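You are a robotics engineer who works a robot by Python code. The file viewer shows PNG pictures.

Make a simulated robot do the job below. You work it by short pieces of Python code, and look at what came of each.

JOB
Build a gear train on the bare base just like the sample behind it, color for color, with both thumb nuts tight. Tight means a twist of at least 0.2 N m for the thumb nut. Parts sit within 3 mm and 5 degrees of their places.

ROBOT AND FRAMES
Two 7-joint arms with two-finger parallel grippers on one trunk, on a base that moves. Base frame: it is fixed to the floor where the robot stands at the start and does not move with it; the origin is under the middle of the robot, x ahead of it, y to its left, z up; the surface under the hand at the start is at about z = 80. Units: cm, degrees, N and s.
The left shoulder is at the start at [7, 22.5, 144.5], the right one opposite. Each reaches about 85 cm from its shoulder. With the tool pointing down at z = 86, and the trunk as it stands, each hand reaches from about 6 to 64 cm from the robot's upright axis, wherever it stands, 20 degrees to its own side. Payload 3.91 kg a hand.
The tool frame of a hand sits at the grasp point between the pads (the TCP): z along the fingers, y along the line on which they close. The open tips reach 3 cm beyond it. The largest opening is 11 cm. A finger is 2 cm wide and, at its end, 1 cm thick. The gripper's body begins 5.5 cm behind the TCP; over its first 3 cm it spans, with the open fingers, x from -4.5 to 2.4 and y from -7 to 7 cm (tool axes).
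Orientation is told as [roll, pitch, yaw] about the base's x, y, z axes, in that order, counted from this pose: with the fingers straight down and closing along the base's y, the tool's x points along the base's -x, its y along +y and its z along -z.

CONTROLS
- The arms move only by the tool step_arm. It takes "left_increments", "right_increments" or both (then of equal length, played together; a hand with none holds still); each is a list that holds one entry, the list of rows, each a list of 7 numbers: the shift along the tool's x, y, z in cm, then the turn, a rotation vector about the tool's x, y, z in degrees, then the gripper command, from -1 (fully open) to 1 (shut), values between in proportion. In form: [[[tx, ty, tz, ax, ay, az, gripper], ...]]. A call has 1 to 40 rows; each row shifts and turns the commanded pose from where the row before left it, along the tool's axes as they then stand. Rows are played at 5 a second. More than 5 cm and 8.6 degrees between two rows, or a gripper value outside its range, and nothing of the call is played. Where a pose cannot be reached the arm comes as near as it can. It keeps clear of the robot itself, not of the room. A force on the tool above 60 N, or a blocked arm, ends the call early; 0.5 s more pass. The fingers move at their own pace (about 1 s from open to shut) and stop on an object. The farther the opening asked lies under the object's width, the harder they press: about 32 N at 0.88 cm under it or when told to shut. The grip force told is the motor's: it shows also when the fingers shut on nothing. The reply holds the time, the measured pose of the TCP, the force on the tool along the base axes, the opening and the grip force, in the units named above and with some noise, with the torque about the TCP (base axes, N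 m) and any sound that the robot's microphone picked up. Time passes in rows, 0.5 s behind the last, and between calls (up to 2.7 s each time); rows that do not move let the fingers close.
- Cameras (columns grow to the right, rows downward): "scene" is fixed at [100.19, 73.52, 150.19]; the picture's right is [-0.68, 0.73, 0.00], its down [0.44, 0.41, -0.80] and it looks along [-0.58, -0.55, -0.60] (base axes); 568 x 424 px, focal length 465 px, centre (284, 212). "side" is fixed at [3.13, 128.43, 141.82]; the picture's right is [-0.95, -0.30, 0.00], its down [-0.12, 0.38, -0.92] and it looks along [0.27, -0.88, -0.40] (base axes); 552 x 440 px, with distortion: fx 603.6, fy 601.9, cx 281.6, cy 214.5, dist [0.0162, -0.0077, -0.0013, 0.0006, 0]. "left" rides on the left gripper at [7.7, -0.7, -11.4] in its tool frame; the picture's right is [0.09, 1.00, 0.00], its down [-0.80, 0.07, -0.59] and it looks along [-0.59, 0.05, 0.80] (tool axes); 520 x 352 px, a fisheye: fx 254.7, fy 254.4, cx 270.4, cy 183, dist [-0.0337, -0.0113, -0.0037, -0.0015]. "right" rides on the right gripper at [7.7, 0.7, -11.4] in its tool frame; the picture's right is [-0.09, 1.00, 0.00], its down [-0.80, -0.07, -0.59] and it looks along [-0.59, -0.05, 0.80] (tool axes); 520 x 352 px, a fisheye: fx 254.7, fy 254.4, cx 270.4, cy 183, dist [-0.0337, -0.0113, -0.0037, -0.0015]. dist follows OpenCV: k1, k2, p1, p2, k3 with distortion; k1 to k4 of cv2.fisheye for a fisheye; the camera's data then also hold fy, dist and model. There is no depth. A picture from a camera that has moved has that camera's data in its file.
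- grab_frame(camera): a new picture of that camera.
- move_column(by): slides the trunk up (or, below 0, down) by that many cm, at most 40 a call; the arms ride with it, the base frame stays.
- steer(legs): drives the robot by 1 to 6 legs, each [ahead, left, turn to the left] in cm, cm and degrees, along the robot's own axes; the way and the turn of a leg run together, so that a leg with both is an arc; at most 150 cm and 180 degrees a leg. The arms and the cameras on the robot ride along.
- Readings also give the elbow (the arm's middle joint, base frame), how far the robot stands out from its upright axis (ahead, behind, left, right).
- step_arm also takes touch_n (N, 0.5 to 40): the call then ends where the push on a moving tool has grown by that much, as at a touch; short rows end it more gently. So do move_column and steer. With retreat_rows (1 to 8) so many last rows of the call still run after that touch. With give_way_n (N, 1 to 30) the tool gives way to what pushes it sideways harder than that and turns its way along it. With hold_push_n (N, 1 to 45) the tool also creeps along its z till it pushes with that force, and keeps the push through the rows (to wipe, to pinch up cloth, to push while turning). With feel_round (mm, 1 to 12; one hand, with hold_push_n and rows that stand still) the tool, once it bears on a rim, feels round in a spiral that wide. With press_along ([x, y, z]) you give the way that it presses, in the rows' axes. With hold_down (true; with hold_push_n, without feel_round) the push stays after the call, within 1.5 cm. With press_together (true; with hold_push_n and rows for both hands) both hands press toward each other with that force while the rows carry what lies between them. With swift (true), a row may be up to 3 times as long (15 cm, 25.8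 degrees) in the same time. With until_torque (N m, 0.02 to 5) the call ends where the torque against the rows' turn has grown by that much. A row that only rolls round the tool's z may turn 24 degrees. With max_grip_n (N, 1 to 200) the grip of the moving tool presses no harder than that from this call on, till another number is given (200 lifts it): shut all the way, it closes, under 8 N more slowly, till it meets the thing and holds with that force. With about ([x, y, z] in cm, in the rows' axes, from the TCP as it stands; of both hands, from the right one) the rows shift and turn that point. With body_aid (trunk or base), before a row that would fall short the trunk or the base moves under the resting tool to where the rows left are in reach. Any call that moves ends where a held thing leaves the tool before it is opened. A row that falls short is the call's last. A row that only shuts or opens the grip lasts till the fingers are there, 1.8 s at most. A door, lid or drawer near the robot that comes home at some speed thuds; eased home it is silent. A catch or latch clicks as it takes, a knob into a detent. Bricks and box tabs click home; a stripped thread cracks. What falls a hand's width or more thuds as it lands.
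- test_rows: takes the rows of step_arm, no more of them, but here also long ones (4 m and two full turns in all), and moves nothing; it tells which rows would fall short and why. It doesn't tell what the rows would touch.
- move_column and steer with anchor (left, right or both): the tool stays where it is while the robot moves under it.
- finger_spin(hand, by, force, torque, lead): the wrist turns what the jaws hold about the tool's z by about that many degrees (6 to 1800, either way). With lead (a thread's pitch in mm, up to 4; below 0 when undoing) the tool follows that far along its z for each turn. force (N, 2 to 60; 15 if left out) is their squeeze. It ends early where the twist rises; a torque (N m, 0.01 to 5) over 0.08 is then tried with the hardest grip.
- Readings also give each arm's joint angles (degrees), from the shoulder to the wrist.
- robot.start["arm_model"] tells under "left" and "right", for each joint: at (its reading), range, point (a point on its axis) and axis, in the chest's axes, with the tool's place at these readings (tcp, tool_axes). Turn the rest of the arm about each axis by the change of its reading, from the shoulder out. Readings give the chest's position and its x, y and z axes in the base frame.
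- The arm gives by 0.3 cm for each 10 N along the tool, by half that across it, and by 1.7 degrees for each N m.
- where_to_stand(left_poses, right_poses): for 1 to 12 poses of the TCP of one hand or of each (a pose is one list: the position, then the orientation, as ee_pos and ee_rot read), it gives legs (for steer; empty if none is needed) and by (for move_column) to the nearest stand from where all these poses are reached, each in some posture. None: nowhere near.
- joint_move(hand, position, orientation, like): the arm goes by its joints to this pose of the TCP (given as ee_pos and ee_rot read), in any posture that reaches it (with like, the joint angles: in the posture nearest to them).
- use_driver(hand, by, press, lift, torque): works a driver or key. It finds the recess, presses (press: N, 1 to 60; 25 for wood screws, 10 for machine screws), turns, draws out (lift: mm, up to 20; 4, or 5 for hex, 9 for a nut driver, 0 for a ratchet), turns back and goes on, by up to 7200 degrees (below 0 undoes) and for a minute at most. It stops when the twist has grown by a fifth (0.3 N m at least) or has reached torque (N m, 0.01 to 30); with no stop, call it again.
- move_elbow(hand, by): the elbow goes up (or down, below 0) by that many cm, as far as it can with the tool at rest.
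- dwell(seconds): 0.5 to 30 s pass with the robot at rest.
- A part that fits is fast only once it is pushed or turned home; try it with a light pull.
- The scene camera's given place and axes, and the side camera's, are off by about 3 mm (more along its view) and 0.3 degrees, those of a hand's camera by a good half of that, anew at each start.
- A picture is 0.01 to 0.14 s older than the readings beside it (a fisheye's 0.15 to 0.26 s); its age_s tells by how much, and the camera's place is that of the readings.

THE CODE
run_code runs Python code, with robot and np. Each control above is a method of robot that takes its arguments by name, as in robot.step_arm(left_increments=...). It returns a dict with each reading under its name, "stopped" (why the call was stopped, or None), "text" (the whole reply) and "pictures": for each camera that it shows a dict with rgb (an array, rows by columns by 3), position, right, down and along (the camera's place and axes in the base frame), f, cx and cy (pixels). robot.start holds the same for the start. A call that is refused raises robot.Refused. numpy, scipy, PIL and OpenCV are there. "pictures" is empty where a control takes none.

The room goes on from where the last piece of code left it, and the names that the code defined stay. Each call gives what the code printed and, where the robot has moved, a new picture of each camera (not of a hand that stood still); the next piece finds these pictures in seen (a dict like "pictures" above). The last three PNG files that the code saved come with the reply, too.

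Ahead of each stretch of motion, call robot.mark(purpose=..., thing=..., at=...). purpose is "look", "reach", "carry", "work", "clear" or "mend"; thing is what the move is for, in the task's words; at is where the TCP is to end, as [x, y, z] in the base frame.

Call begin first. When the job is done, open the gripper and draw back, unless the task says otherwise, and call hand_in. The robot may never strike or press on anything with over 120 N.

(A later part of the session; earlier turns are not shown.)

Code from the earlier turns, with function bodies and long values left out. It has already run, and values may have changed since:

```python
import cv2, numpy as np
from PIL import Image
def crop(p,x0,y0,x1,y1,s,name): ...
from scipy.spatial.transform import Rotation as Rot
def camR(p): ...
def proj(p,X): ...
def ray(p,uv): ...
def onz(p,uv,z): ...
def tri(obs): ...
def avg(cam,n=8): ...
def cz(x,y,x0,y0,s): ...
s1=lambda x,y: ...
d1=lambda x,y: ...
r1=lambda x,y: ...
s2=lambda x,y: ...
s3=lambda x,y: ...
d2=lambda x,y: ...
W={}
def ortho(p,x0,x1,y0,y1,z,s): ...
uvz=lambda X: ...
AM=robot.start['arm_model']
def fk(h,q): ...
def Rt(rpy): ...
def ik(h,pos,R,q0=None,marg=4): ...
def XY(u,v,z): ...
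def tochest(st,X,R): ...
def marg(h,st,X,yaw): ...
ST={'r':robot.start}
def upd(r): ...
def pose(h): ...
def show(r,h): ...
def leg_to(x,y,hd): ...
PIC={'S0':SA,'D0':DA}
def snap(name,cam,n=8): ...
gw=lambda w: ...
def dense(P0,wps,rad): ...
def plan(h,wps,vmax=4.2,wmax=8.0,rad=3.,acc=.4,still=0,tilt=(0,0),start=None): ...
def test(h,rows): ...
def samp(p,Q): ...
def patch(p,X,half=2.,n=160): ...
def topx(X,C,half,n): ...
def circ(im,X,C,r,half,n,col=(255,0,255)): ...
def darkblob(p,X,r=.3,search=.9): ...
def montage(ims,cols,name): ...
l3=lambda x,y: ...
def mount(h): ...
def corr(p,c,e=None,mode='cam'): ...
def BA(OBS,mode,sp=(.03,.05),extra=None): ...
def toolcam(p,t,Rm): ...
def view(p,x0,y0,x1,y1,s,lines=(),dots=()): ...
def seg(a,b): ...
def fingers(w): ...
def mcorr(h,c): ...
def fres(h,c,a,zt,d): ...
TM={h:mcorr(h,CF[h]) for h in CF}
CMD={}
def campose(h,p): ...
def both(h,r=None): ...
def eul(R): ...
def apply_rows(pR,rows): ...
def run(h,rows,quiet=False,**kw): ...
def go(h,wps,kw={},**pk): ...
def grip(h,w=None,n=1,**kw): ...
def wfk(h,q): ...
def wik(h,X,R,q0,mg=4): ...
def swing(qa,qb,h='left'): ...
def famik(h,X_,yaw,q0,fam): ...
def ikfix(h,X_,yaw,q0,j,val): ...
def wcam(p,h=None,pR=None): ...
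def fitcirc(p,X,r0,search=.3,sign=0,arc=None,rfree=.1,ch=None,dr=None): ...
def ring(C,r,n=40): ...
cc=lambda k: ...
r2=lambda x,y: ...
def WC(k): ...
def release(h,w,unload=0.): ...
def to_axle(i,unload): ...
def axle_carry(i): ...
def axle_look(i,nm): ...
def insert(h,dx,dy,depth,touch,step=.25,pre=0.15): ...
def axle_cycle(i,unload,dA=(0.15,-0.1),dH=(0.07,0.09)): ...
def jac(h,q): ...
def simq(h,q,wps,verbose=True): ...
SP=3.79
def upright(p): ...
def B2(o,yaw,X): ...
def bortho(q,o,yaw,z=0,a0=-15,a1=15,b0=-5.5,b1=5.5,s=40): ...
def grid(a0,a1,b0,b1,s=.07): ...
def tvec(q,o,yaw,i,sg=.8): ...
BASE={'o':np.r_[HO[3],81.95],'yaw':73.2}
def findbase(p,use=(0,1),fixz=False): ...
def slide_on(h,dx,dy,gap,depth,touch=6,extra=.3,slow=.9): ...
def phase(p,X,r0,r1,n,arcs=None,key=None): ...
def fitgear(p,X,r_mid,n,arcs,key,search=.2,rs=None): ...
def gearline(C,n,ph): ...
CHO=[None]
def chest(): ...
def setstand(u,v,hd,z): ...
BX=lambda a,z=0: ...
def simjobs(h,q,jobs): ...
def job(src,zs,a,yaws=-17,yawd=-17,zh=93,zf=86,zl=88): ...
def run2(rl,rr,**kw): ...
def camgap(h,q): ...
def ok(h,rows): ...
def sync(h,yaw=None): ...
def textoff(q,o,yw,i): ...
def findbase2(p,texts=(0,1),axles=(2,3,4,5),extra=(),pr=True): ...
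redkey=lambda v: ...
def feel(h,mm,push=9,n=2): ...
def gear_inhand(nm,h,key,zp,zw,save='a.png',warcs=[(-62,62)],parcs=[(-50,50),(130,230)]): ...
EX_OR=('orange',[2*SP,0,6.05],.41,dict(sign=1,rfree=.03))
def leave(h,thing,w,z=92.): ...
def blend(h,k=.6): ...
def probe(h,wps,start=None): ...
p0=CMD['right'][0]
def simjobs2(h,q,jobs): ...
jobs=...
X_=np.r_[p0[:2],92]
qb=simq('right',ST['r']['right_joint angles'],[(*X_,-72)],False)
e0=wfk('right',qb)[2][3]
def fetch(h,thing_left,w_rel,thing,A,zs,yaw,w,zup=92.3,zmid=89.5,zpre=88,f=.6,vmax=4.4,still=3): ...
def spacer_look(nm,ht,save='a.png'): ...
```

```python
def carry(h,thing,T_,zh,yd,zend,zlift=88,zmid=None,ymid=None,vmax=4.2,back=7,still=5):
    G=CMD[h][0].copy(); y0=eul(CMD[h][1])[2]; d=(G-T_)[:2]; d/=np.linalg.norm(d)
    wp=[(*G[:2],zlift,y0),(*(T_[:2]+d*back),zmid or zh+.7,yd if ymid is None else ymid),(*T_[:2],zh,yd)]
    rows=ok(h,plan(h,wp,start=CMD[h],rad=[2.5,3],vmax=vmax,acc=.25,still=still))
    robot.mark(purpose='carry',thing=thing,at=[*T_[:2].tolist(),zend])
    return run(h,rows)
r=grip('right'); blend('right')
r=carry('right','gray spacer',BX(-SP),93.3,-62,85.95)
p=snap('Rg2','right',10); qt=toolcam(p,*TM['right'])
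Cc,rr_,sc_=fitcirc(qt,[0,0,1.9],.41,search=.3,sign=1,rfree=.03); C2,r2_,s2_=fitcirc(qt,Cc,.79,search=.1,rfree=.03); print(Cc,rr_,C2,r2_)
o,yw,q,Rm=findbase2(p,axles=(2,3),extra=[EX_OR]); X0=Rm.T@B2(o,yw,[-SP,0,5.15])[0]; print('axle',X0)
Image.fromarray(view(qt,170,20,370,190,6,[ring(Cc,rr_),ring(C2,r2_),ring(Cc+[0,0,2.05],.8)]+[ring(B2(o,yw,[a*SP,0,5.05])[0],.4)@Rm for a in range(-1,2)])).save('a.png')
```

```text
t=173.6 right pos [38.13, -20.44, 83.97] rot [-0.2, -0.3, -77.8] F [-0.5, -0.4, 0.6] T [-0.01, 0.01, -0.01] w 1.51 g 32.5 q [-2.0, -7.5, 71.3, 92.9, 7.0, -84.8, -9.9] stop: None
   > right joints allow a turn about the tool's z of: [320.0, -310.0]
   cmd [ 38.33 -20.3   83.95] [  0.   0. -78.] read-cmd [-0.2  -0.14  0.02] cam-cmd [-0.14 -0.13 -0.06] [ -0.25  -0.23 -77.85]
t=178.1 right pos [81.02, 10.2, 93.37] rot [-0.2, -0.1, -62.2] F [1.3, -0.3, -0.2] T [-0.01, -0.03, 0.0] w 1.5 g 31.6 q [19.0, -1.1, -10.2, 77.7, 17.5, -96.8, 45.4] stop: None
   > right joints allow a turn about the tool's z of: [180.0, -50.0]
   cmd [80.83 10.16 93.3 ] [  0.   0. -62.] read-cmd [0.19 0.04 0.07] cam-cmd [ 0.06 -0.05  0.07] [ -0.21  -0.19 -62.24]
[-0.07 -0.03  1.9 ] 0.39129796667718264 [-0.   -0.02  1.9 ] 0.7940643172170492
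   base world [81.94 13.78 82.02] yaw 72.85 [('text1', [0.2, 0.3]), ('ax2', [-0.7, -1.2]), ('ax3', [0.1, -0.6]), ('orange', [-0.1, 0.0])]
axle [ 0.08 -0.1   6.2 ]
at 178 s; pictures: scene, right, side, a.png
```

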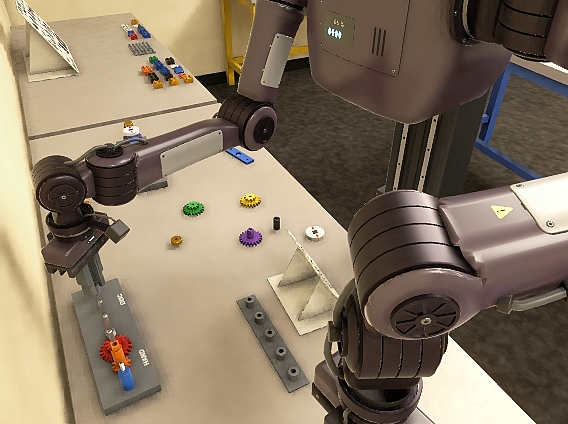

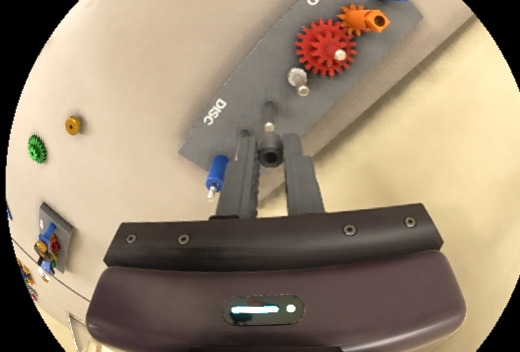

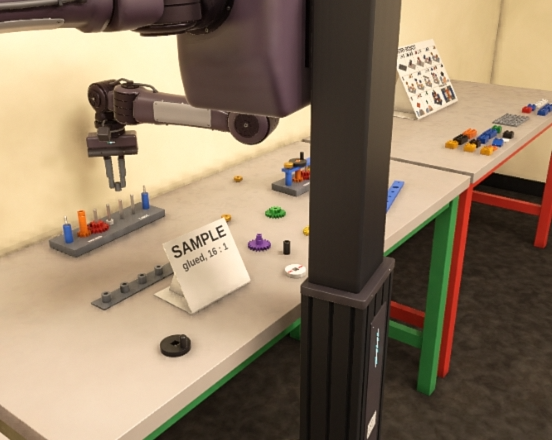

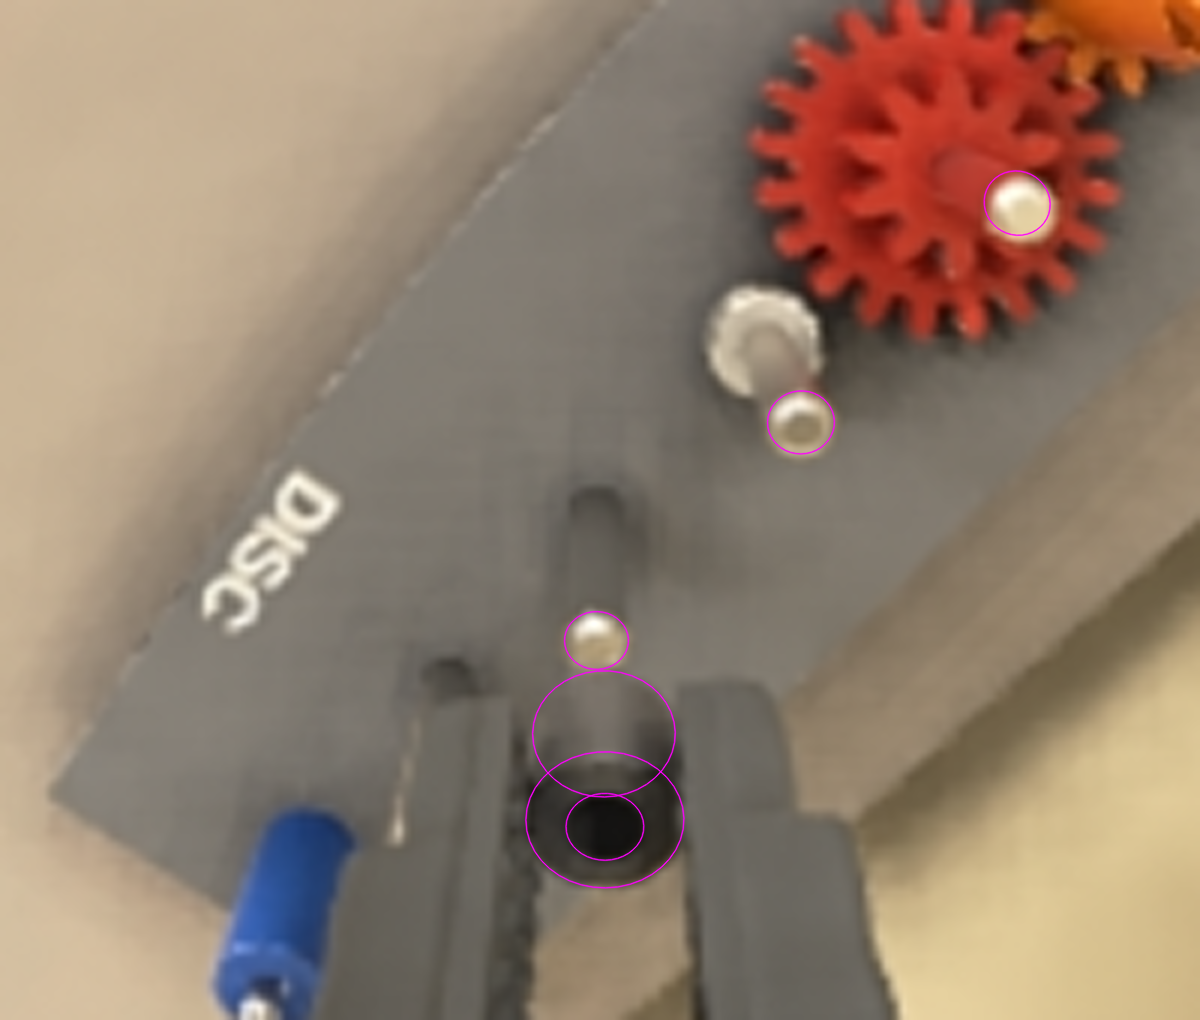

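```python
BASE['yaw']=73.02
r=slide_on('right',.14,-.08,2.25,5.15)
print(CMD['right'][0])
if CMD['right'][0][2]<86.2:
    r=fetch('right','gray spacer',2.3,'black spacer',[37.8,12.55],84.5,-50,3.6)
    spacer_look('Rb1',3.05)
```

```text
t=183.2 right pos [80.75, 10.21, 85.95] rot [-0.3, -0.1, -62.2] F [0.2, -0.3, -0.5] T [0.01, 0.02, 0.0] w 1.5 g 31.6 q [19.2, -3.8, -7.0, 65.3, 16.3, -84.5, 44.5] stop: stopped in row 22 (right hand): the force on the tool changed by as much as was asked; the commanded pose now lies on the row's line, as far along as the tool got
   > right joints allow a turn about the tool's z of: [60.0, -360.0]
   > stopped in row 22 (right hand): the force on the tool changed by as much as was asked; the commanded pose now lies on the row's line, as far along as the tool got
   cmd [80.7  10.25 85.6 ] [  0.   0. -62.] read-cmd [ 0.05 -0.04  0.35] cam-cmd [ 0.07 -0.06  0.45] [ -0.25  -0.27 -62.06]
[80.7  10.25 86.  ]
t=187.8 right pos [37.79, 12.52, 84.6] rot [-0.1, 0.1, -50.0] F [-0.1, 0.6, 0.6] T [0.01, 0.02, -0.05] w 3.56 g 0.0 q [-63.3, -8.4, 1.5, 124.3, 4.7, -60.6, 28.3] stop: None
   > right joints allow a turn about the tool's z of: [0.0, -310.0]
   cmd [37.8  12.55 84.5 ] [  0.   0. -50.] read-cmd [-0.01 -0.03  0.1 ] cam-cmd [0.05 0.02 0.1 ] [  0.05   0.04 -49.94]
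z 84.59868978365901 [-0.13 -0.02  1.55] 0.39876801748103924 [-0.07 -0.02  1.55] 0.7934979755007795
at 188 s; pictures: scene, right, side, a.png
```

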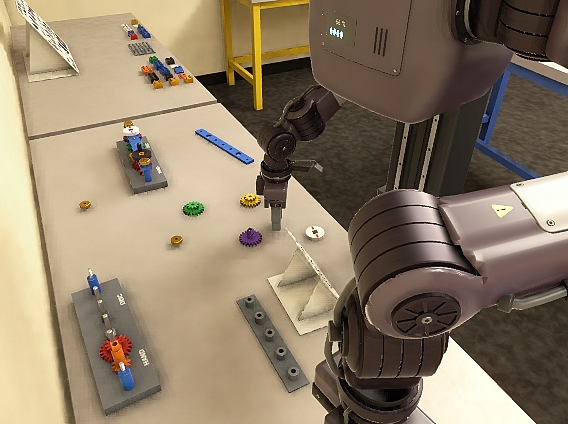

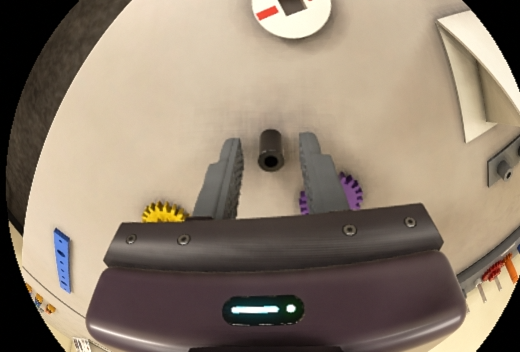

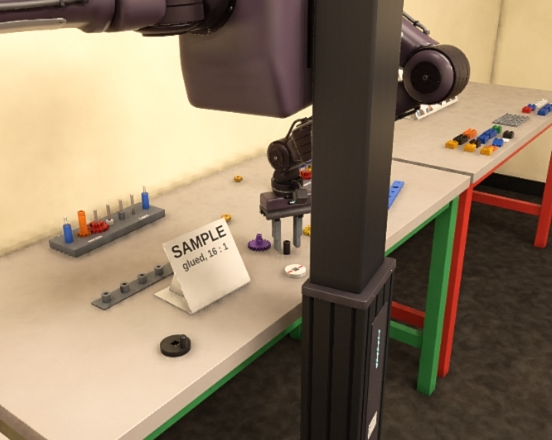

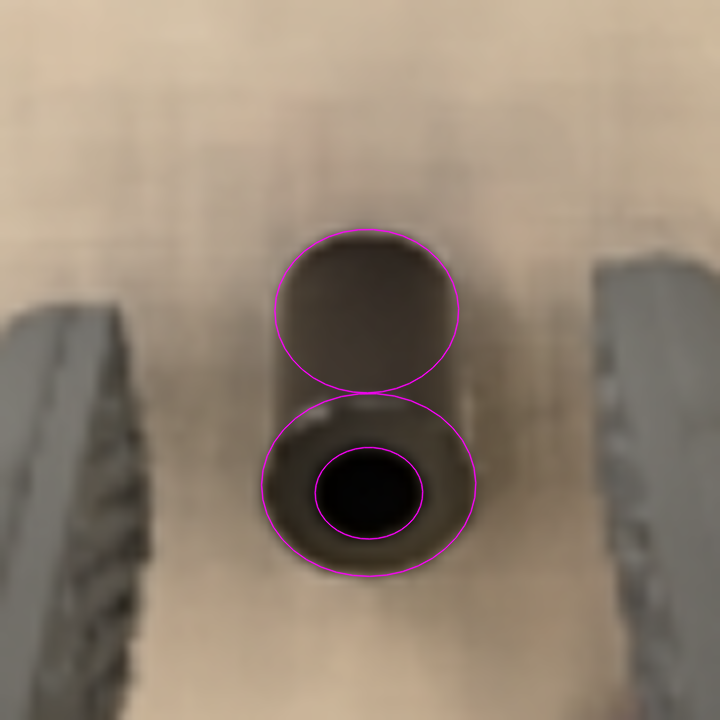

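```python
r=grip('right'); blend('right')
r=carry('right','black spacer',BX(-2*SP),93.9,-58,86.6,zlift=89.5)
p=snap('Rb2','right',10); qt=toolcam(p,*TM['right'])
Cc,rr_,sc_=fitcirc(qt,[0,0,1.55],.41,search=.3,sign=1,rfree=.03); C2,r2_,s2_=fitcirc(qt,Cc,.79,search=.1,rfree=.03); print(Cc,rr_,C2,r2_)
o,yw,q,Rm=findbase2(p,axles=(3,4,5)); X0=Rm.T@B2(o,yw,[-2*SP,0,5.15])[0]; print('axle',X0)
Image.fromarray(view(qt,170,20,370,190,6,[ring(Cc,rr_),ring(C2,r2_),ring(Cc+[0,0,3.05],.8)]+[ring(B2(o,yw,[a*SP,0,5.05])[0],.4)@Rm for a in range(-2,2)])).save('a.png')
```

```text
t=188.8 right pos [37.83, 12.52, 84.59] rot [-0.2, 0.1, -50.0] F [-0.2, -0.1, 1.2] T [0.0, 0.0, -0.02] w 1.46 g 32.2 q [-63.2, -8.2, 1.3, 124.2, 5.1, -60.7, 28.3] stop: None
   > right joints allow a turn about the tool's z of: [0.0, -310.0]
   cmd [37.8  12.55 84.5 ] [  0.   0. -50.] read-cmd [ 0.03 -0.03  0.09] cam-cmd [ 0.14 -0.11  0.  ] [ -0.18   0.1  -49.92]
t=192.9 right pos [79.71, 6.68, 93.89] rot [0.0, 0.2, -58.0] F [-0.4, 0.0, 0.2] T [-0.01, -0.01, 0.0] w 1.46 g 32.6 q [17.2, 0.5, -5.5, 81.0, 15.6, -98.2, 38.4] stop: None
   > right joints allow a turn about the tool's z of: [190.0, -30.0]
   cmd [79.72  6.54 93.9 ] [  0.   0. -58.] read-cmd [-0.01  0.14 -0.01] cam-cmd [0.07 0.15 0.03] [  0.16  -0.08 -57.97]
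[-0.12 -0.03  1.55] 0.40083175020726447 [-0.07 -0.03  1.55] 0.7870510836995672
   base world [81.93 13.79 81.99] yaw 72.98 [('text1', [0.2, 0.2]), ('ax3', [-0.1, -0.4]), ('ax4', [-0.0, -0.8]), ('ax5', [-0.6, 0.1])]
axle [-0.11 -0.11  6.77]
at 193 s; pictures: scene, right, side, a.png
```

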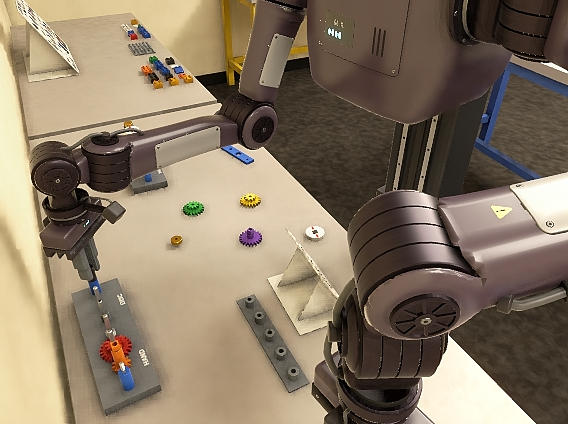

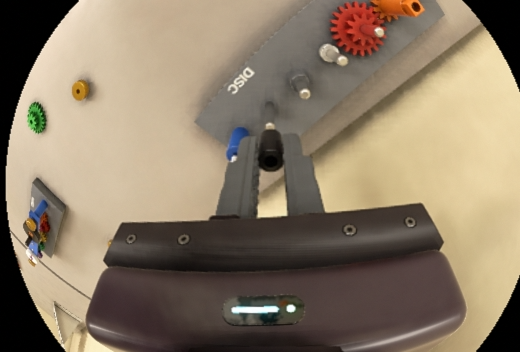

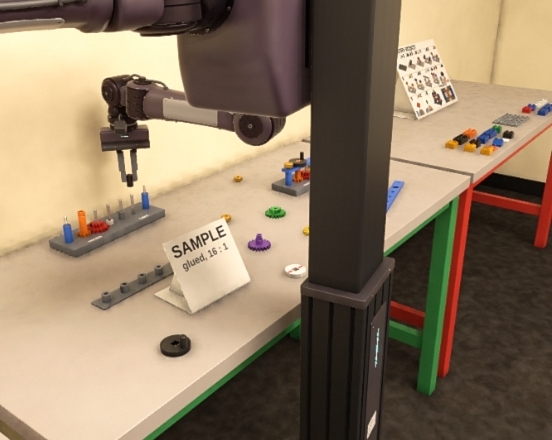

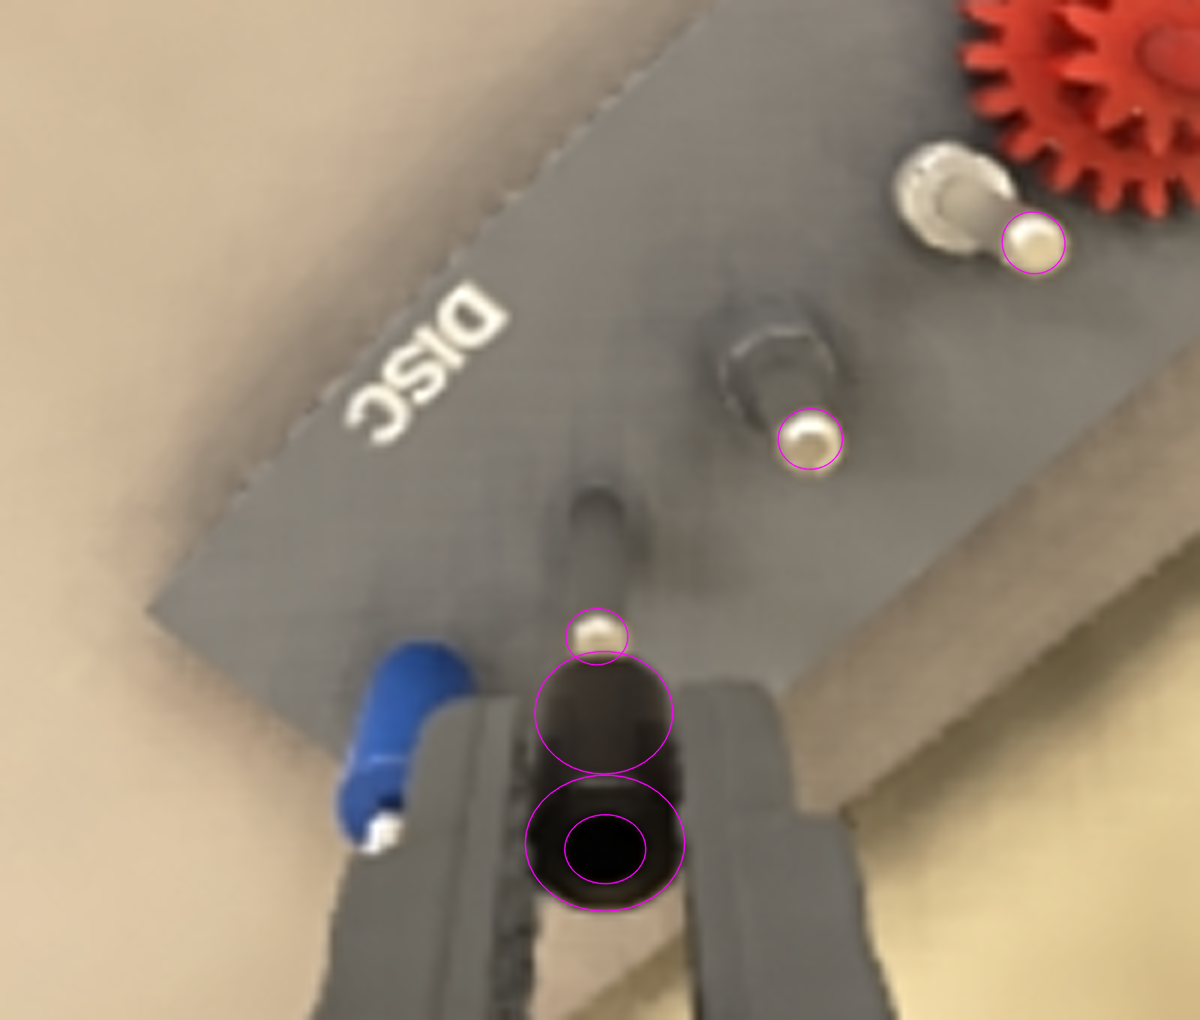

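```python
r=slide_on('right',0.0,-.07,2.17,5.15); print(CMD['right'][0])
KEY={'red':redkey,'yellow':lambda v:v[...,0]+v[...,1]-2*v[...,2],'green':lambda v:v[...,1]-v[...,0],'purple':lambda v:v[...,2]-v[...,1]}
def placed_phase(k,a,lvl,col,pr=True,**kw):
    o,yw,q,Rm=findbase2(PIC[k],pr=False,**kw); X0=B2(o,yw,[a,0,lvl+.8])[0]
    Cg,ph,s_=fitgear(q,X0,2.5,20,[(yw+50,yw+130),(yw+230,yw+310)],KEY[col],search=.05)
    Cp,pp,s2_=fitgear(q,X0+[0,0,1.1],1.25,10,[(0,360)],lambda v:v.sum(-1),search=.05)
    print(k,col,'wheel',round((ph-yw)%18,1),round(s_,2),'pinion',round((pp-yw)%36,1),round(s2_,2)); return (ph-yw)%18,(pp-yw)%36
placed_phase('Rg2',SP,0,'red',axles=(2,3)); placed_phase('Rw2',SP,0,'red',axles=(2,3))
ims=[]
for col,X0,ks in[('yellow',[34.68,.06],['R0']),('green',[46.85,-7.66],['R0','Rr1']),('purple',[44.76,10.98],['R0'])]:
    for k in ks:
        q=WC(k); zt=83.05 if col=='purple' else 81.9
        Cc,rr_,sc_=fitcirc(q,np.r_[X0,zt],.4,search=.5,sign=1,rfree=.03)
        Cg,ph,s_=fitgear(q,np.r_[Cc[:2],80.7],2.5,20,[(0,360)],KEY[col],search=.1)
        Cp,pp,s2_=fitgear(q,Cc,1.25,10,[(0,360)],lambda v:v.sum(-1),search=.05)
        print(col,k,Cc,'wheel',Cg,round(ph,1),round(s_,2),'pinion',round(pp,1),round(s2_,2)); ims.append(patch(q,Cc,3.2,330))
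montage(ims,4,'a.png')
```

```text
t=198.2 right pos [79.68, 6.6, 86.38] rot [0.0, 0.2, -58.0] F [-0.5, -0.3, 1.2] T [-0.01, 0.02, -0.01] w 1.46 g 32.0 q [17.6, -1.9, -2.4, 68.6, 14.5, -86.0, 37.1] stop: stopped in row 22 (right hand): the force on the tool changed by as much as was asked; the commanded pose now lies on the row's line, as far along as the tool got
   > right joints allow a turn about the tool's z of: [100.0, -360.0]
   > stopped in row 22 (right hand): the force on the tool changed by as much as was asked; the commanded pose now lies on the row's line, as far along as the tool got
   cmd [79.66  6.5  86.28] [  0.   0. -58.] read-cmd [0.02 0.1  0.1 ] cam-cmd [ 0.18 -0.07  0.25] [  0.01   0.07 -58.03]
[79.66  6.5  86.46]
Rg2 red wheel 0.4 0.94 pinion 9.5 0.47
Rw2 red wheel 0.0 0.92 pinion 7.9 0.49
yellow R0 [34.67  0.05 81.9 ] wheel [34.66  0.1  80.7 ] 5.2 0.87 pinion 31.7 0.73
green R0 [46.83 -7.68 81.9 ] wheel [46.85 -7.65 80.7 ] 1.4 0.81 pinion 10.2 0.79
green Rr1 [47.07 -7.74 81.9 ] wheel [46.9  -7.88 80.7 ] 2.1 0.77 pinion 12.8 0.25
purple R0 [44.77 10.96 83.05] wheel [44.74 10.91 80.7 ] 4.0 0.72 pinion 31.1 0.07
at 198 s; pictures: scene, right, side, a.png
```

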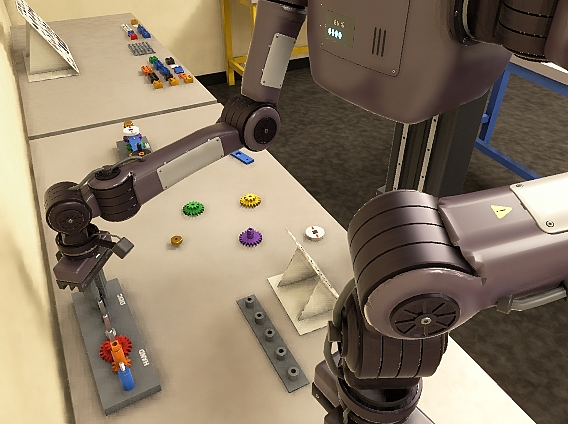

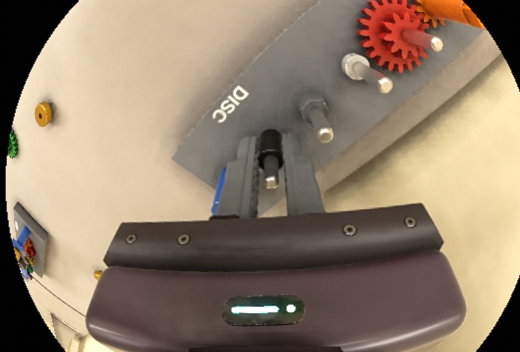

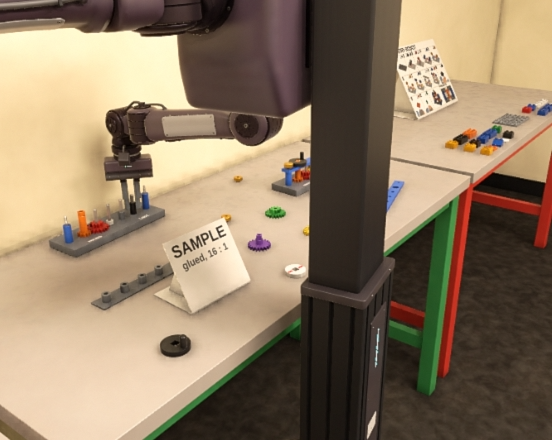

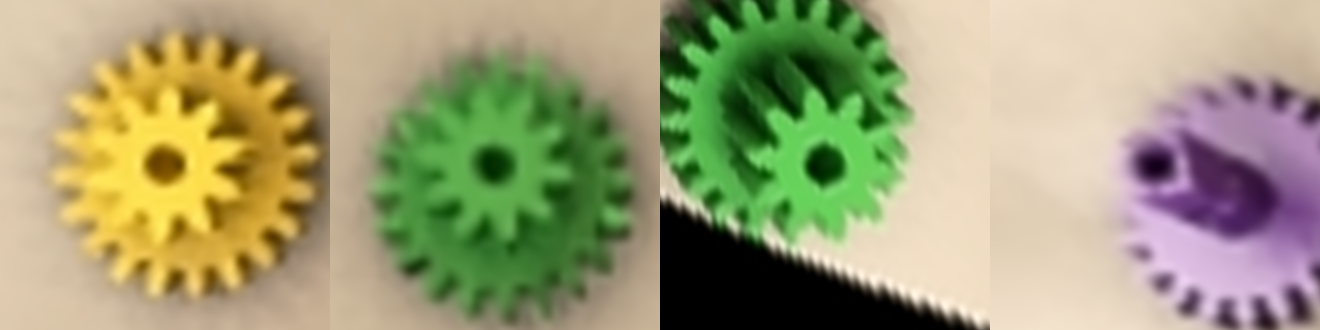

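```python
p0=CMD['right'][0]; T_=BX(0)
for A,ys in[([34.68,.07],(-4.1,-40.1,-76.1))]:
    A=np.array(A)
    for y in ys:
        for zp in(88,86.5):
            wp=[(*p0[:2],92.3,-58),(*(A*.6+p0[:2]*.4),88.5,y),(*A,zp,y),(*A,84.05,y),(*A,zp+.5,y),(*(A*.6+T_[:2]*.4),89.5,y),(*(A*.15+T_[:2]*.85),93,-70),(*T_[:2],92.5,-75.6)]
            print(y,zp,probe('right',wp))
```

```text
-4.1 88 row 22, 23, 24 (row 22: joint 5, 7 at its end (1 is at the shoulder); short by 1.0 cm and 3.0 degrees; another
-4.1 86.5 row 22, 23, 24 (row 22: joint 5, 7 at its end (1 is at the shoulder); short by 1.0 cm and 3.0 degrees; another
-40.1 88 row 19, 20, 21, 22 (row 19: joint 5, 7 at its end (1 is at the shoulder); short by 4.8 cm and 7.0 degrees; ano
-40.1 86.5 row 19, 20, 21, 22 (row 19: joint 5, 7 at its end (1 is at the shoulder); short by 4.7 cm and 7.0 degrees; ano
-76.1 88 row 8, 9, 10, 11, 22 (row 8: the arm would meet the robot's body; short by 2.4 cm and 0.0 degrees; another pos
-76.1 86.5 row 8, 9, 10, 11, 22 (row 8: the arm would meet the robot's body; short by 2.2 cm and 0.0 degrees; another pos
at 198 s; pictures: scene, side
```

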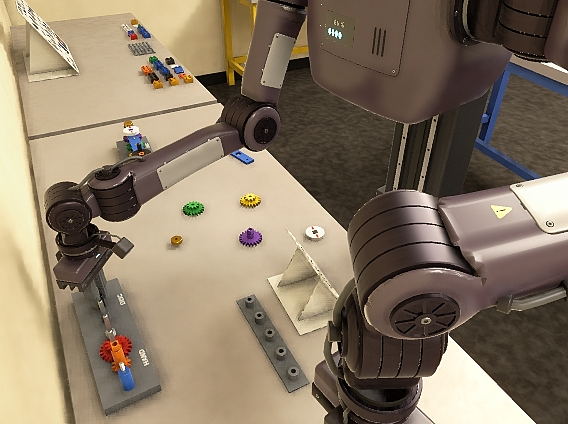

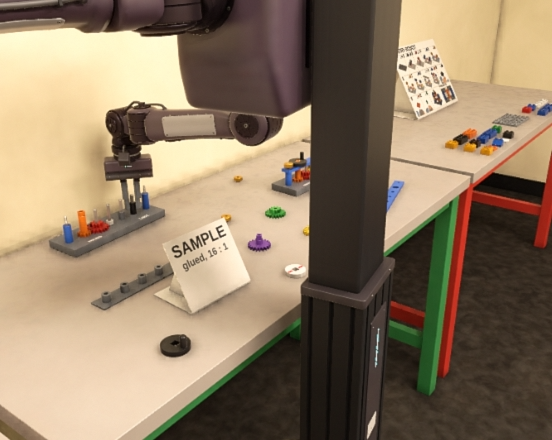

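```python
A=np.array([34.68,.07])
for y in(-4.1,-40.1,31.9):
    wp=[(*p0[:2],92.3,-58),(*(A*.6+p0[:2]*.4),88.5,min(y,-4)),(*A,87,y),(*A,84.05,y),(*A,87.5,y),(*(A*.6+T_[:2]*.4),89.5,(y+32)/2),(*(A*.15+T_[:2]*.85),93,32.4),(*T_[:2],92.5,32.4),(*T_[:2],87,32.4)]
    print(y,probe('right',wp))
q=simq('right',ST['r']['right_joint angles'],[(*p0[:2],92.3,-58),(*(A*.6+p0[:2]*.4),88.5,-4),(*A,87,-4.1)])
for q2 in(20,50,80):
    q1,e=ikfix('right',np.r_[A,87],-4.1,[-30,q2,-20,120,-40,-40,100],1,q2); print(np.round(q1),round(e,2),wfk('right',q1)[2][3].round())
    simq('right',q1,[(*T_[:2],92.5,32.4),(*W['green'][:2],84,10.3),(*BX(-SP)[:2],92.5,39),(*W['purple'][:2],85,10),(*W['bridge'][:2],83.2,85),(*T_[:2],92.5,73),(*W['nutR'][:2],83.5,0),(*BX(11.8)[:2],91,0),(*W['disc'][:2],83.2,0)])
```

```text
-4.1 OK
-40.1 OK
31.9 OK
   [72.9 32.8 92.3] -58.0 [ 18.  -0.  -5.  78.  16. -96.  38.] err 0.0 elbow z 110.0
   [48.7 20.2 88.5] -4.0 [-30. -10.  19. 118. -12. -87. -15.] err 0.0 elbow z 111.0
   [32.6 11.7 87. ] -4.1 [-43. -22.  50. 122. -61. -66.   3.] err 1.52 elbow z 116.0
[-64.  20.  26. 122. -53. -49.  44.] 0.43 [  7.   6. 124.]
   [72.6 40.5 92.5] 32.4 [ 57.  19. -66.  55. -80. -32.  75.] err 0.01 elbow z 123.0
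   [46.9  8.6 84. ] 10.3 [ 10.  82. -66. 105. -36. -20.  81.] err 0.0 elbow z 132.0
   [72.7 36.7 92.5] 39.0 [ 56.  24. -65.  59. -81. -31.  67.] err 0.0 elbow z 123.0
   [38.6 25.4 85. ] 10.0 [ 10.  65. -71. 120. -44. -49.  98.] err 0.0 elbow z 124.0
   [ 28.5 -18.7  83.2] 85.0 [-10.  90. -92.  74.  13.  15.  -1.] err 0.0 elbow z 136.0
   [72.6 40.5 92.5] 73.0 [ 56.  18. -62.  54. -81. -35.  33.] err 0.0 elbow z 122.0
   [70.8 -4.6 83.5] 0.0 [ 40.  43. -34.  11. -60. -29.  20.] err 7.75 elbow z 121.0
   [72.  52.3 91. ] 0.0 [ 53.  -4. -42.  31. -69. -58.  88.] err 0.1 elbow z 121.0
   [24.5 30.9 83.2] 0.0 [  3.  55. -96. 120.   4. -65.  80.] err 0.67 elbow z 119.0
[-64.  49.  12. 121. -46. -43.  70.] 2.75 [ 13.  -7. 128.]
   [72.6 40.5 92.5] 32.4 [ 57.  19. -65.  55. -81. -32.  75.] err 0.0 elbow z 123.0
   [46.9  8.6 84. ] 10.3 [ 10.  82. -65. 105. -37. -20.  81.] err 0.0 elbow z 132.0
   [72.7 36.7 92.5] 39.0 [ 56.  24. -64.  59. -81. -31.  66.] err 0.0 elbow z 123.0
   [38.6 25.4 85. ] 10.0 [  9.  65. -70. 120. -44. -49.  98.] err 0.0 elbow z 124.0
   [ 28.5 -18.7  83.2] 85.0 [-10.  90. -92.  74.  12.  15.  -1.] err 0.0 elbow z 136.0
   [72.6 40.5 92.5] 73.0 [ 56.  18. -62.  54. -81. -35.  33.] err 0.0 elbow z 122.0
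   [70.8 -4.6 83.5] 0.0 [ 40.  43. -34.  11. -60. -29.  19.] err 7.51 elbow z 122.0
   [72.  52.3 91. ] 0.0 [ 53.  -5. -42.  31. -69. -58.  87.] err 0.1 elbow z 121.0
   [24.5 30.9 83.2] 0.0 [  3.  55. -96. 120.   4. -65.  80.] err 0.63 elbow z 119.0
[-64.  82. -12. 123. -19. -36.  88.] 2.0 [ 25. -16. 134.]
   [72.6 40.5 92.5] 32.4 [ 57.  19. -65.  55. -81. -32.  75.] err 0.0 elbow z 123.0
   [46.9  8.6 84. ] 10.3 [  9.  82. -65. 105. -37. -20.  81.] err 0.0 elbow z 132.0
   [72.7 36.7 92.5] 39.0 [ 56.  24. -64.  59. -81. -31.  66.] err 0.0 elbow z 123.0
   [38.6 25.4 85. ] 10.0 [  9.  65. -70. 120. -44. -49.  98.] err 0.0 elbow z 124.0
   [ 28.5 -18.7  83.2] 85.0 [-11.  90. -91.  74.  12.  15.  -1.] err 0.0 elbow z 136.0
   [72.6 40.5 92.5] 73.0 [ 56.  18. -62.  54. -81. -34.  33.] err 0.0 elbow z 122.0
   [70.8 -4.6 83.5] 0.0 [ 40.  43. -34.  11. -60. -29.  20.] err 8.01 elbow z 121.0
   [72.  52.3 91. ] 0.0 [ 53.  -4. -42.  31. -69. -58.  88.] err 0.11 elbow z 121.0
   [24.5 30.9 83.2] 0.0 [  3.  55. -96. 120.   4. -65.  80.] err 0.73 elbow z 119.0
at 198 s; pictures: scene, side
```

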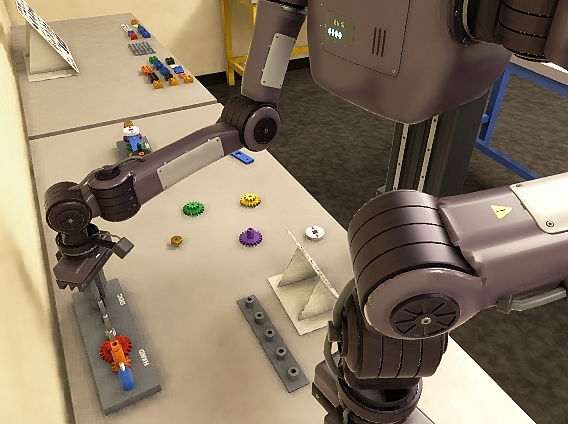

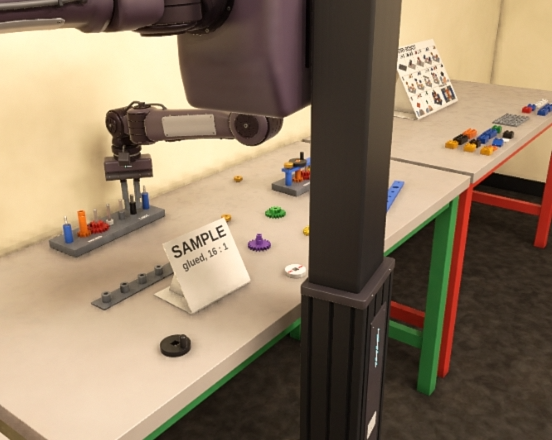

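```python
W['yellow']=np.array([34.68,.07,81.9]);W['green']=np.array([46.85,-7.68,81.9]);W['purple']=np.array([44.77,10.96,83])
qb=simq('right',ST['r']['right_joint angles'],[(*p0[:2],92.3,-58)],False)
jobs=[('yellow',job('yellow',84,0,-40,-75.6,92.5,87,87)),('green',job('green',84,-SP,-25.7,-68.7,92.5,88,87)),('purple',job('purple',85,-2*SP,-50,-62,93,90)),('bridge',job('bridge',83.2,0,-95,-107,93,89.3))]
for st in[(12,36,10,135),(12,33,14,137),(10,36,12,134),(14,32,16,139)]:
    setstand(*st); print(st); simjobs2('right',qb,jobs)
CHO[0]=None
```

```text
(12, 36, 10, 135)
  yellow  min [ -56  -22  -16   43  -15 -100   16] max [ 37   3  19 135  11 -72  74] gap 8.6 err 1.0
  green   min [-23 -13 -13  52 -20 -99   4] max [ 33  -1  29 117   9 -86  66] gap 5.9 err 0.0
  purple  min [ -36   -5  -21   61    5 -101   56] max [ 30  16  -9 127   6 -83  60] gap 9.5 err 0.0
  bridge  min [ -22  -15  -17   47    7 -102  -11] max [ 37   4  89 122  20 -86  98] gap 5.1 err 0.0
(12, 33, 14, 137)
  yellow  min [-58 -19 -21  36   2 -98  10] max [ 39   8  12 130  27 -67  65] gap 8.4 err 0.0
  green   min [-28 -12 -13  47   1 -97  -6] max [ 34   1  22 117  25 -82  54] gap 6.5 err 0.0
  purple  min [-33  -6 -32  57  23 -98  44] max [ 30  19  -9 122  33 -80  48] gap 8.4 err 0.0
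  bridge  min [ -26  -16  -15   39   24 -101  -28] max [ 40   9  93 120  48 -79  84] gap 6.2 err 0.0
(10, 36, 12, 134)
  yellow  min [ -58  -20  -12   38  -67 -104  -40] max [ 43  -6  35 133  60 -75 105] gap 8.0 err 21.7
  green   min [ -11  -20   -8   46  -72 -104   35] max [ 39  -3  52 112 -30 -85 100] gap 5.5 err 0.0
  purple  min [ -33  -13   -2   54  -60 -105   90] max [ 36   4   7 124 -37 -87 105] gap 12.3 err 0.0
  bridge  min [   1  -22  -11   43  -84 -110   26] max [ 42  -2 105 112 -28 -85 140] gap 5.5 err 1.1
(14, 32, 16, 139)
  yellow  min [-62 -18 -23  40   0 -95  16] max [ 35   7  11 127  34 -61  62] gap 8.7 err 0.0
  green   min [-32 -15 -14  50   3 -94  -8] max [ 30   1  23 116  30 -77  52] gap 6.9 err 0.0
  purple  min [-36  -6 -35  60  28 -96  42] max [ 26  18 -10 119  40 -75  45] gap 8.4 err 0.0
  bridge  min [ -21  -19  -24   37   46 -102  -56] max [ 39  13 103 115  83 -72  71] gap 6.4 err 0.0
at 198 s; pictures: none, as the robot has not moved
```

```python
Xm=XY(48,20,87.5); qm=simq('right',qb,[(*Xm,-25)],False); q=qm.copy(); print(np.round(q),wfk('right',q)[2][3][2].round())
keep={}
for i in range(260):
    J=jac('right',q); nv=np.linalg.svd(J)[2][-1]
    if i==0: nv*=np.sign(nv[1])
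    else: nv*=np.sign(nv@pv)
    pv=nv; q=q+nv*1.5
    p_,R_,pt=wfk('right',q); q=q+np.linalg.pinv(jac('right',q))@np.r_[Xm-p_,Rot.from_matrix(Rt([0,0,-25])@R_.T).as_rotvec()*30]
    if i%20==19: print(i,np.round(q),pt[3][2].round()); keep[i]=q.copy()
```

```text
[-31. -10.  17. 118.  -3. -85.  -1.] 112.0
19 [-31.  -9.  11. 117.  21. -85. -19.] 111.0
39 [-28.  -7.   7. 116.  44. -85. -37.] 111.0
59 [-24.  -6.   4. 113.  66. -86. -56.] 110.0
79 [-20.  -5.   2. 110.  88. -86. -76.] 109.0
99 [-14.  -9.   7. 107. 102. -83. -95.] 109.0
119 [  -8.  -25.   22.  109.   93.  -71. -105.] 110.0
139 [   4.  -37.   40.  110.   84.  -60. -113.] 113.0
159 [  19.  -45.   61.  112.   76.  -51. -121.] 117.0
179 [  36.  -48.   82.  113.   69.  -44. -128.] 121.0
199 [  54.  -47.  103.  114.   61.  -38. -134.] 125.0
219 [  70.  -41.  123.  115.   52.  -32. -142.] 129.0
239 [  84.  -30.  141.  116.   41.  -26. -151.] 134.0
259 [  94.  -14.  156.  117.   27.  -21. -162.] 138.0
at 198 s; pictures: none, as the robot has not moved
```

```python
q=qm.copy(); keep={}
for i in range(300):
    J=jac('right',q); nv=np.linalg.svd(J)[2][-1]
    if i==0: nv*=-np.sign(nv[4])
    else: nv*=np.sign(nv@pv)
    pv=nv; q=q+nv*1.5
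    p_,R_,pt=wfk('right',q); q=q+np.linalg.pinv(jac('right',q))@np.r_[Xm-p_,Rot.from_matrix(Rt([0,0,-25])@R_.T).as_rotvec()*30]
    if i%20==19: print(i,np.round(q),pt[3][2].round()); keep[i]=q.copy()
```

```text
19 [-30. -11.  22. 117. -26. -85.  17.] 111.0
39 [-27. -11.  27. 115. -49. -85.  35.] 111.0
59 [-22.  -9.  31. 112. -71. -86.  54.] 110.0
79 [-18.  -7.  33. 109. -92. -86.  74.] 109.0
99 [ -18.    2.   26.  107. -100.  -80.   92.] 109.0
119 [-22.  20.  12. 109. -90. -67. 102.] 111.0
139 [-22.  39.  -1. 111. -80. -55. 111.] 115.0
159 [-15.  55. -18. 113. -70. -45. 121.] 120.0
179 [ -2.  66. -39. 114. -62. -38. 128.] 124.0
199 [ 16.  71. -61. 114. -56. -34. 133.] 127.0
219 [ 35.  72. -83. 115. -52. -31. 136.] 129.0
239 [  55.   72. -105.  115.  -47.  -29.  140.] 131.0
259 [  73.   68. -127.  116.  -42.  -26.  144.] 133.0
279 [  89.   60. -148.  117.  -34.  -23.  150.] 136.0
299 [  99.   45. -166.  117.  -21.  -19.  160.] 139.0
at 198 s; pictures: none, as the robot has not moved
```

```python
def selfmo(Xm,yaw,q,ztop):
    Q=[];q=q.copy()
    for i in range(330):
        nv=np.linalg.svd(jac('right',q))[2][-1]; nv*=(-np.sign(nv[4]) if i==0 else np.sign(nv@pv)); pv=nv; q=q+nv*2.5
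        p_,R_,pt=wfk('right',q); q=q+np.linalg.pinv(jac('right',q))@np.r_[Xm-p_,Rot.from_matrix(Rt([0,0,yaw])@R_.T).as_rotvec()*30]; Q.append(q)
        if pt[3][2]>ztop: break
    return np.array(Q)
for u,v in[(42,20),(39,19),(37,17)]:
    Xm=XY(u,v,87.5); qm=simq('right',qb,[(*Xm,-4)],False); Q=selfmo(Xm,-4,qm,133); print(u,v,np.round(qm),wfk('right',qm)[2][3][2].round(),'min',Q.min(0).round(),'max',Q.max(0).round(),'end',Q[-1].round())
    if u==39: qh=Q[-1]
jobs=[('yellow',job('yellow',84,0,-4,32.4,92.5,87,87)),('green',job('green',84,-SP,10.3,39,92.5,88,87)),('purple',job('purple',85,-2*SP,10,35,93,90)),('bridge',job('bridge',83.2,0,85,73,93,89.3)),('nutR',job('nutR',83.5,-11.8,0,0,zf=90)),('nutL',job('nutL',83.5,11.8,0,0,zf=90)),('disc',job('disc',83.2,-2*SP,10,10,zf=90))]
simjobs2('right',qh,jobs)
setstand(15.8,43.9,10.3,133); print('trunk 133'); simjobs2('right',qh,jobs); CHO[0]=None
```

```text
42 20 [-42. -14.  19. 124. -14. -79. -15.] 115.0 min [ -42.  -14. -133.  119.  -76.  -79.  -14.] max [ 71.  77.  26. 124. -15. -34. 121.] end [  71.   72. -133.  123.  -36.  -34.  121.]
39 19 [-47. -19.  22. 126. -16. -76. -19.] 117.0 min [ -48.  -19. -129.  123.  -65.  -76.  -17.] max [ 63.  80.  26. 126. -18. -37. 114.] end [  63.   77. -129.  125.  -31.  -37.  114.]
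37 17 [-46. -20.  33. 126. -40. -73.  -3.] 117.0 min [-56. -20. -66. 124. -60. -73.  -1.] max [ -1.  84.  33. 126. -29. -39. 101.] end [ -1.  84. -66. 126. -29. -39. 101.]
  yellow  min [  55   13 -139   52  -63  -33   89] max [  80   93 -113  125   -7    4  114] gap 15.8 err 0.0
  green   min [  67   20 -129   59  -61  -19   85] max [  81   87 -114  111  -30    3   96] gap 16.0 err 0.0
  purple  min [  60   27 -127   66  -61  -43   87] max [  82   63 -114  127  -35    2  119] gap 16.1 err 0.0
  bridge  min [  42   18 -146   54  -72  -19  -31] max [ 74 114 -93 112  13  16  46] gap 15.0 err 0.0
  nutR    min [ 54  35 -91  20 -76 -18  61] max [ 62  57 -78  68 -56  15 105] gap 15.8 err 0.0
  nutL    min [ 39  -7 -84  24 -78 -27 104] max [ 67  69 -79 106 -51 -19 123] gap 16.1 err 0.0
  disc    min [  39   30 -132   61  -73  -68   99] max [ 67  53 -87 129 -21 -14 133] gap 15.8 err 0.0
trunk 133
  yellow  min [  59   17 -136   61  -69  -34   86] max [  84  107 -109  134  -16    2  118] gap 15.7 err 0.0
  green   min [  72   24 -124   66  -68  -19   86] max [  84   95 -110  119  -40    2   98] gap 15.8 err 0.0
  purple  min [  63   31 -123   72  -68  -43   88] max [  85   67 -109  135  -46    1  127] gap 15.8 err 0.0
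  bridge  min [  73   19 -143   64  -69  -14  -39] max [  85  125 -109  118  -31   10   57] gap 15.0 err 0.0
  nutR    min [  67   38 -109   45  -73   -4   75] max [ 79  63 -99  77 -53  16 116] gap 15.9 err 0.0
  nutL    min [  64   -3 -108   40  -75  -21  115] max [ 78  72 -98 114 -52  -1 135] gap 15.8 err 0.0
  disc    min [  32   33 -132   68  -82  -71  104] max [ 71  53 -85 135 -44 -13 169] gap 15.3 err 0.0
at 198 s; pictures: none, as the robot has not moved
```

```python
blend('right',.5); p0=CMD['right'][0]; Xm=XY(42.5,21,88)
wp=[(*p0[:2],92.5,-58,2.3),(*(Xm[:2]*.6+p0[:2]*.4),89.5,-25,3.5),(*Xm,-4.1,4.4)]
ok('right',plan('right',wp,start=CMD['right'],vmax=4.4,acc=.25,rad=[2.5,5]))
leave('right','black spacer',2.3)
robot.mark(purpose='reach',thing='yellow gear',at=[34.68,.07,84.05])
r=run('right',plan('right',wp,start=CMD['right'],vmax=4.4,acc=.25,rad=[2.5,5])); print(r['right_elbow'])
snap('Ry0','right',8)
r=upd(robot.move_elbow(hand='right',by=float(133-r['right_elbow'][2]))); show(r,'right'); print(r['right_elbow'],both('right')[0]-CMD['right'][0])
```

```text
right hand would fall short: row 11, 12 (row 11: the arm would meet the robot's body; short by 2.1 cm and 3.0 degrees; another posture of the arm reaches the last pose; with body_aid the robot looks for a place from which the rows are in reach)
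Traceback (most recent call last):
  File "code82", line 4, in <module>
    ok('right',plan('right',wp,start=CMD['right'],vmax=4.4,acc=.25,rad=[2.5,5]))
    ~~^^^^^^^^^^^^^^^^^^^^^^^^^^^^^^^^^^^^^^^^^^^^^^^^^^^^^^^^^^^^^^^^^^^^^^^^^^
  File "code55", line 4, in ok
    if 'every row' not in t: print(t); raise RuntimeError('not in reach')
                                       ^^^^^^^^^^^^^^^^^^^^^^^^^^^^^^^^^^
RuntimeError: not in reach
at 198 s; pictures: scene, side
```

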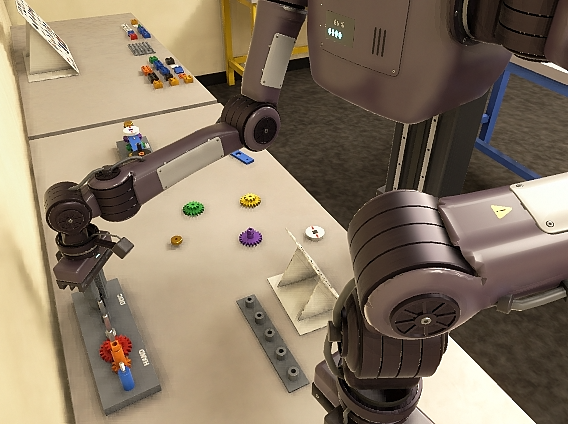

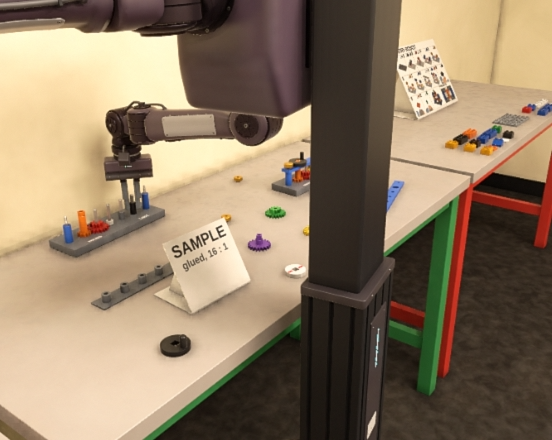

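```python
for u,v in[(42,24),(41,26),(39,24),(42.5,21)]:
    for y in(-4.1,-25,-40):
        Xm=XY(u,v,88)
        wp=[(*p0[:2],92.5,-58,2.3),(*(Xm[:2]*.6+p0[:2]*.4),89.5,(y-50)/2,3.5),(*Xm,y,4.4)]
        t=test('right',plan('right',wp,start=CMD['right'],vmax=4.4,acc=.25,rad=[2.5,5]))
        s=''
        if y==-25:
            qm=simq('right',qb,[(*Xm,y)],False); Q=selfmo(Xm,y,qm,131); s=f"min {Q.min(0).round()} max {Q.max(0).round()}"
        print(u,v,y,t[:90],s)
```

```text
42 24 -4.1 every row is in reach 
42 24 -25 every row is in reach min [ -45.   -5. -126.  120.  -78.  -80.    9.] max [ 67.  70.  15. 125.  -0. -37. 151.]
42 24 -40 every row is in reach 
41 26 -4.1 every row is in reach 
41 26 -25 every row is in reach min [ -47.    1. -133.  121.  -75.  -79.   15.] max [ 72.  66.   7. 126.   2. -38. 160.]
41 26 -40 every row is in reach 
39 24 -4.1 every row is in reach 
39 24 -25 every row is in reach min [ -52.   -5. -132.  124.  -64.  -76.   10.] max [ 68.  71.  10. 128.  -0. -41. 151.]
39 24 -40 every row is in reach 
42.5 21 -4.1 right hand would fall short: row 11, 12 (row 11: the arm would meet the robot's body; shor 
42.5 21 -25 right hand would fall short: row 11, 12 (row 11: the arm would meet the robot's body; shor min [ -43.  -12. -107.  119.  -81.  -80.    1.] max [ 50.  75.  25. 125.  -4. -36. 140.]
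42.5 21 -40 right hand would fall short: row 11, 12 (row 11: the arm would meet the robot's body; shor
at 198 s; pictures: scene, side
```

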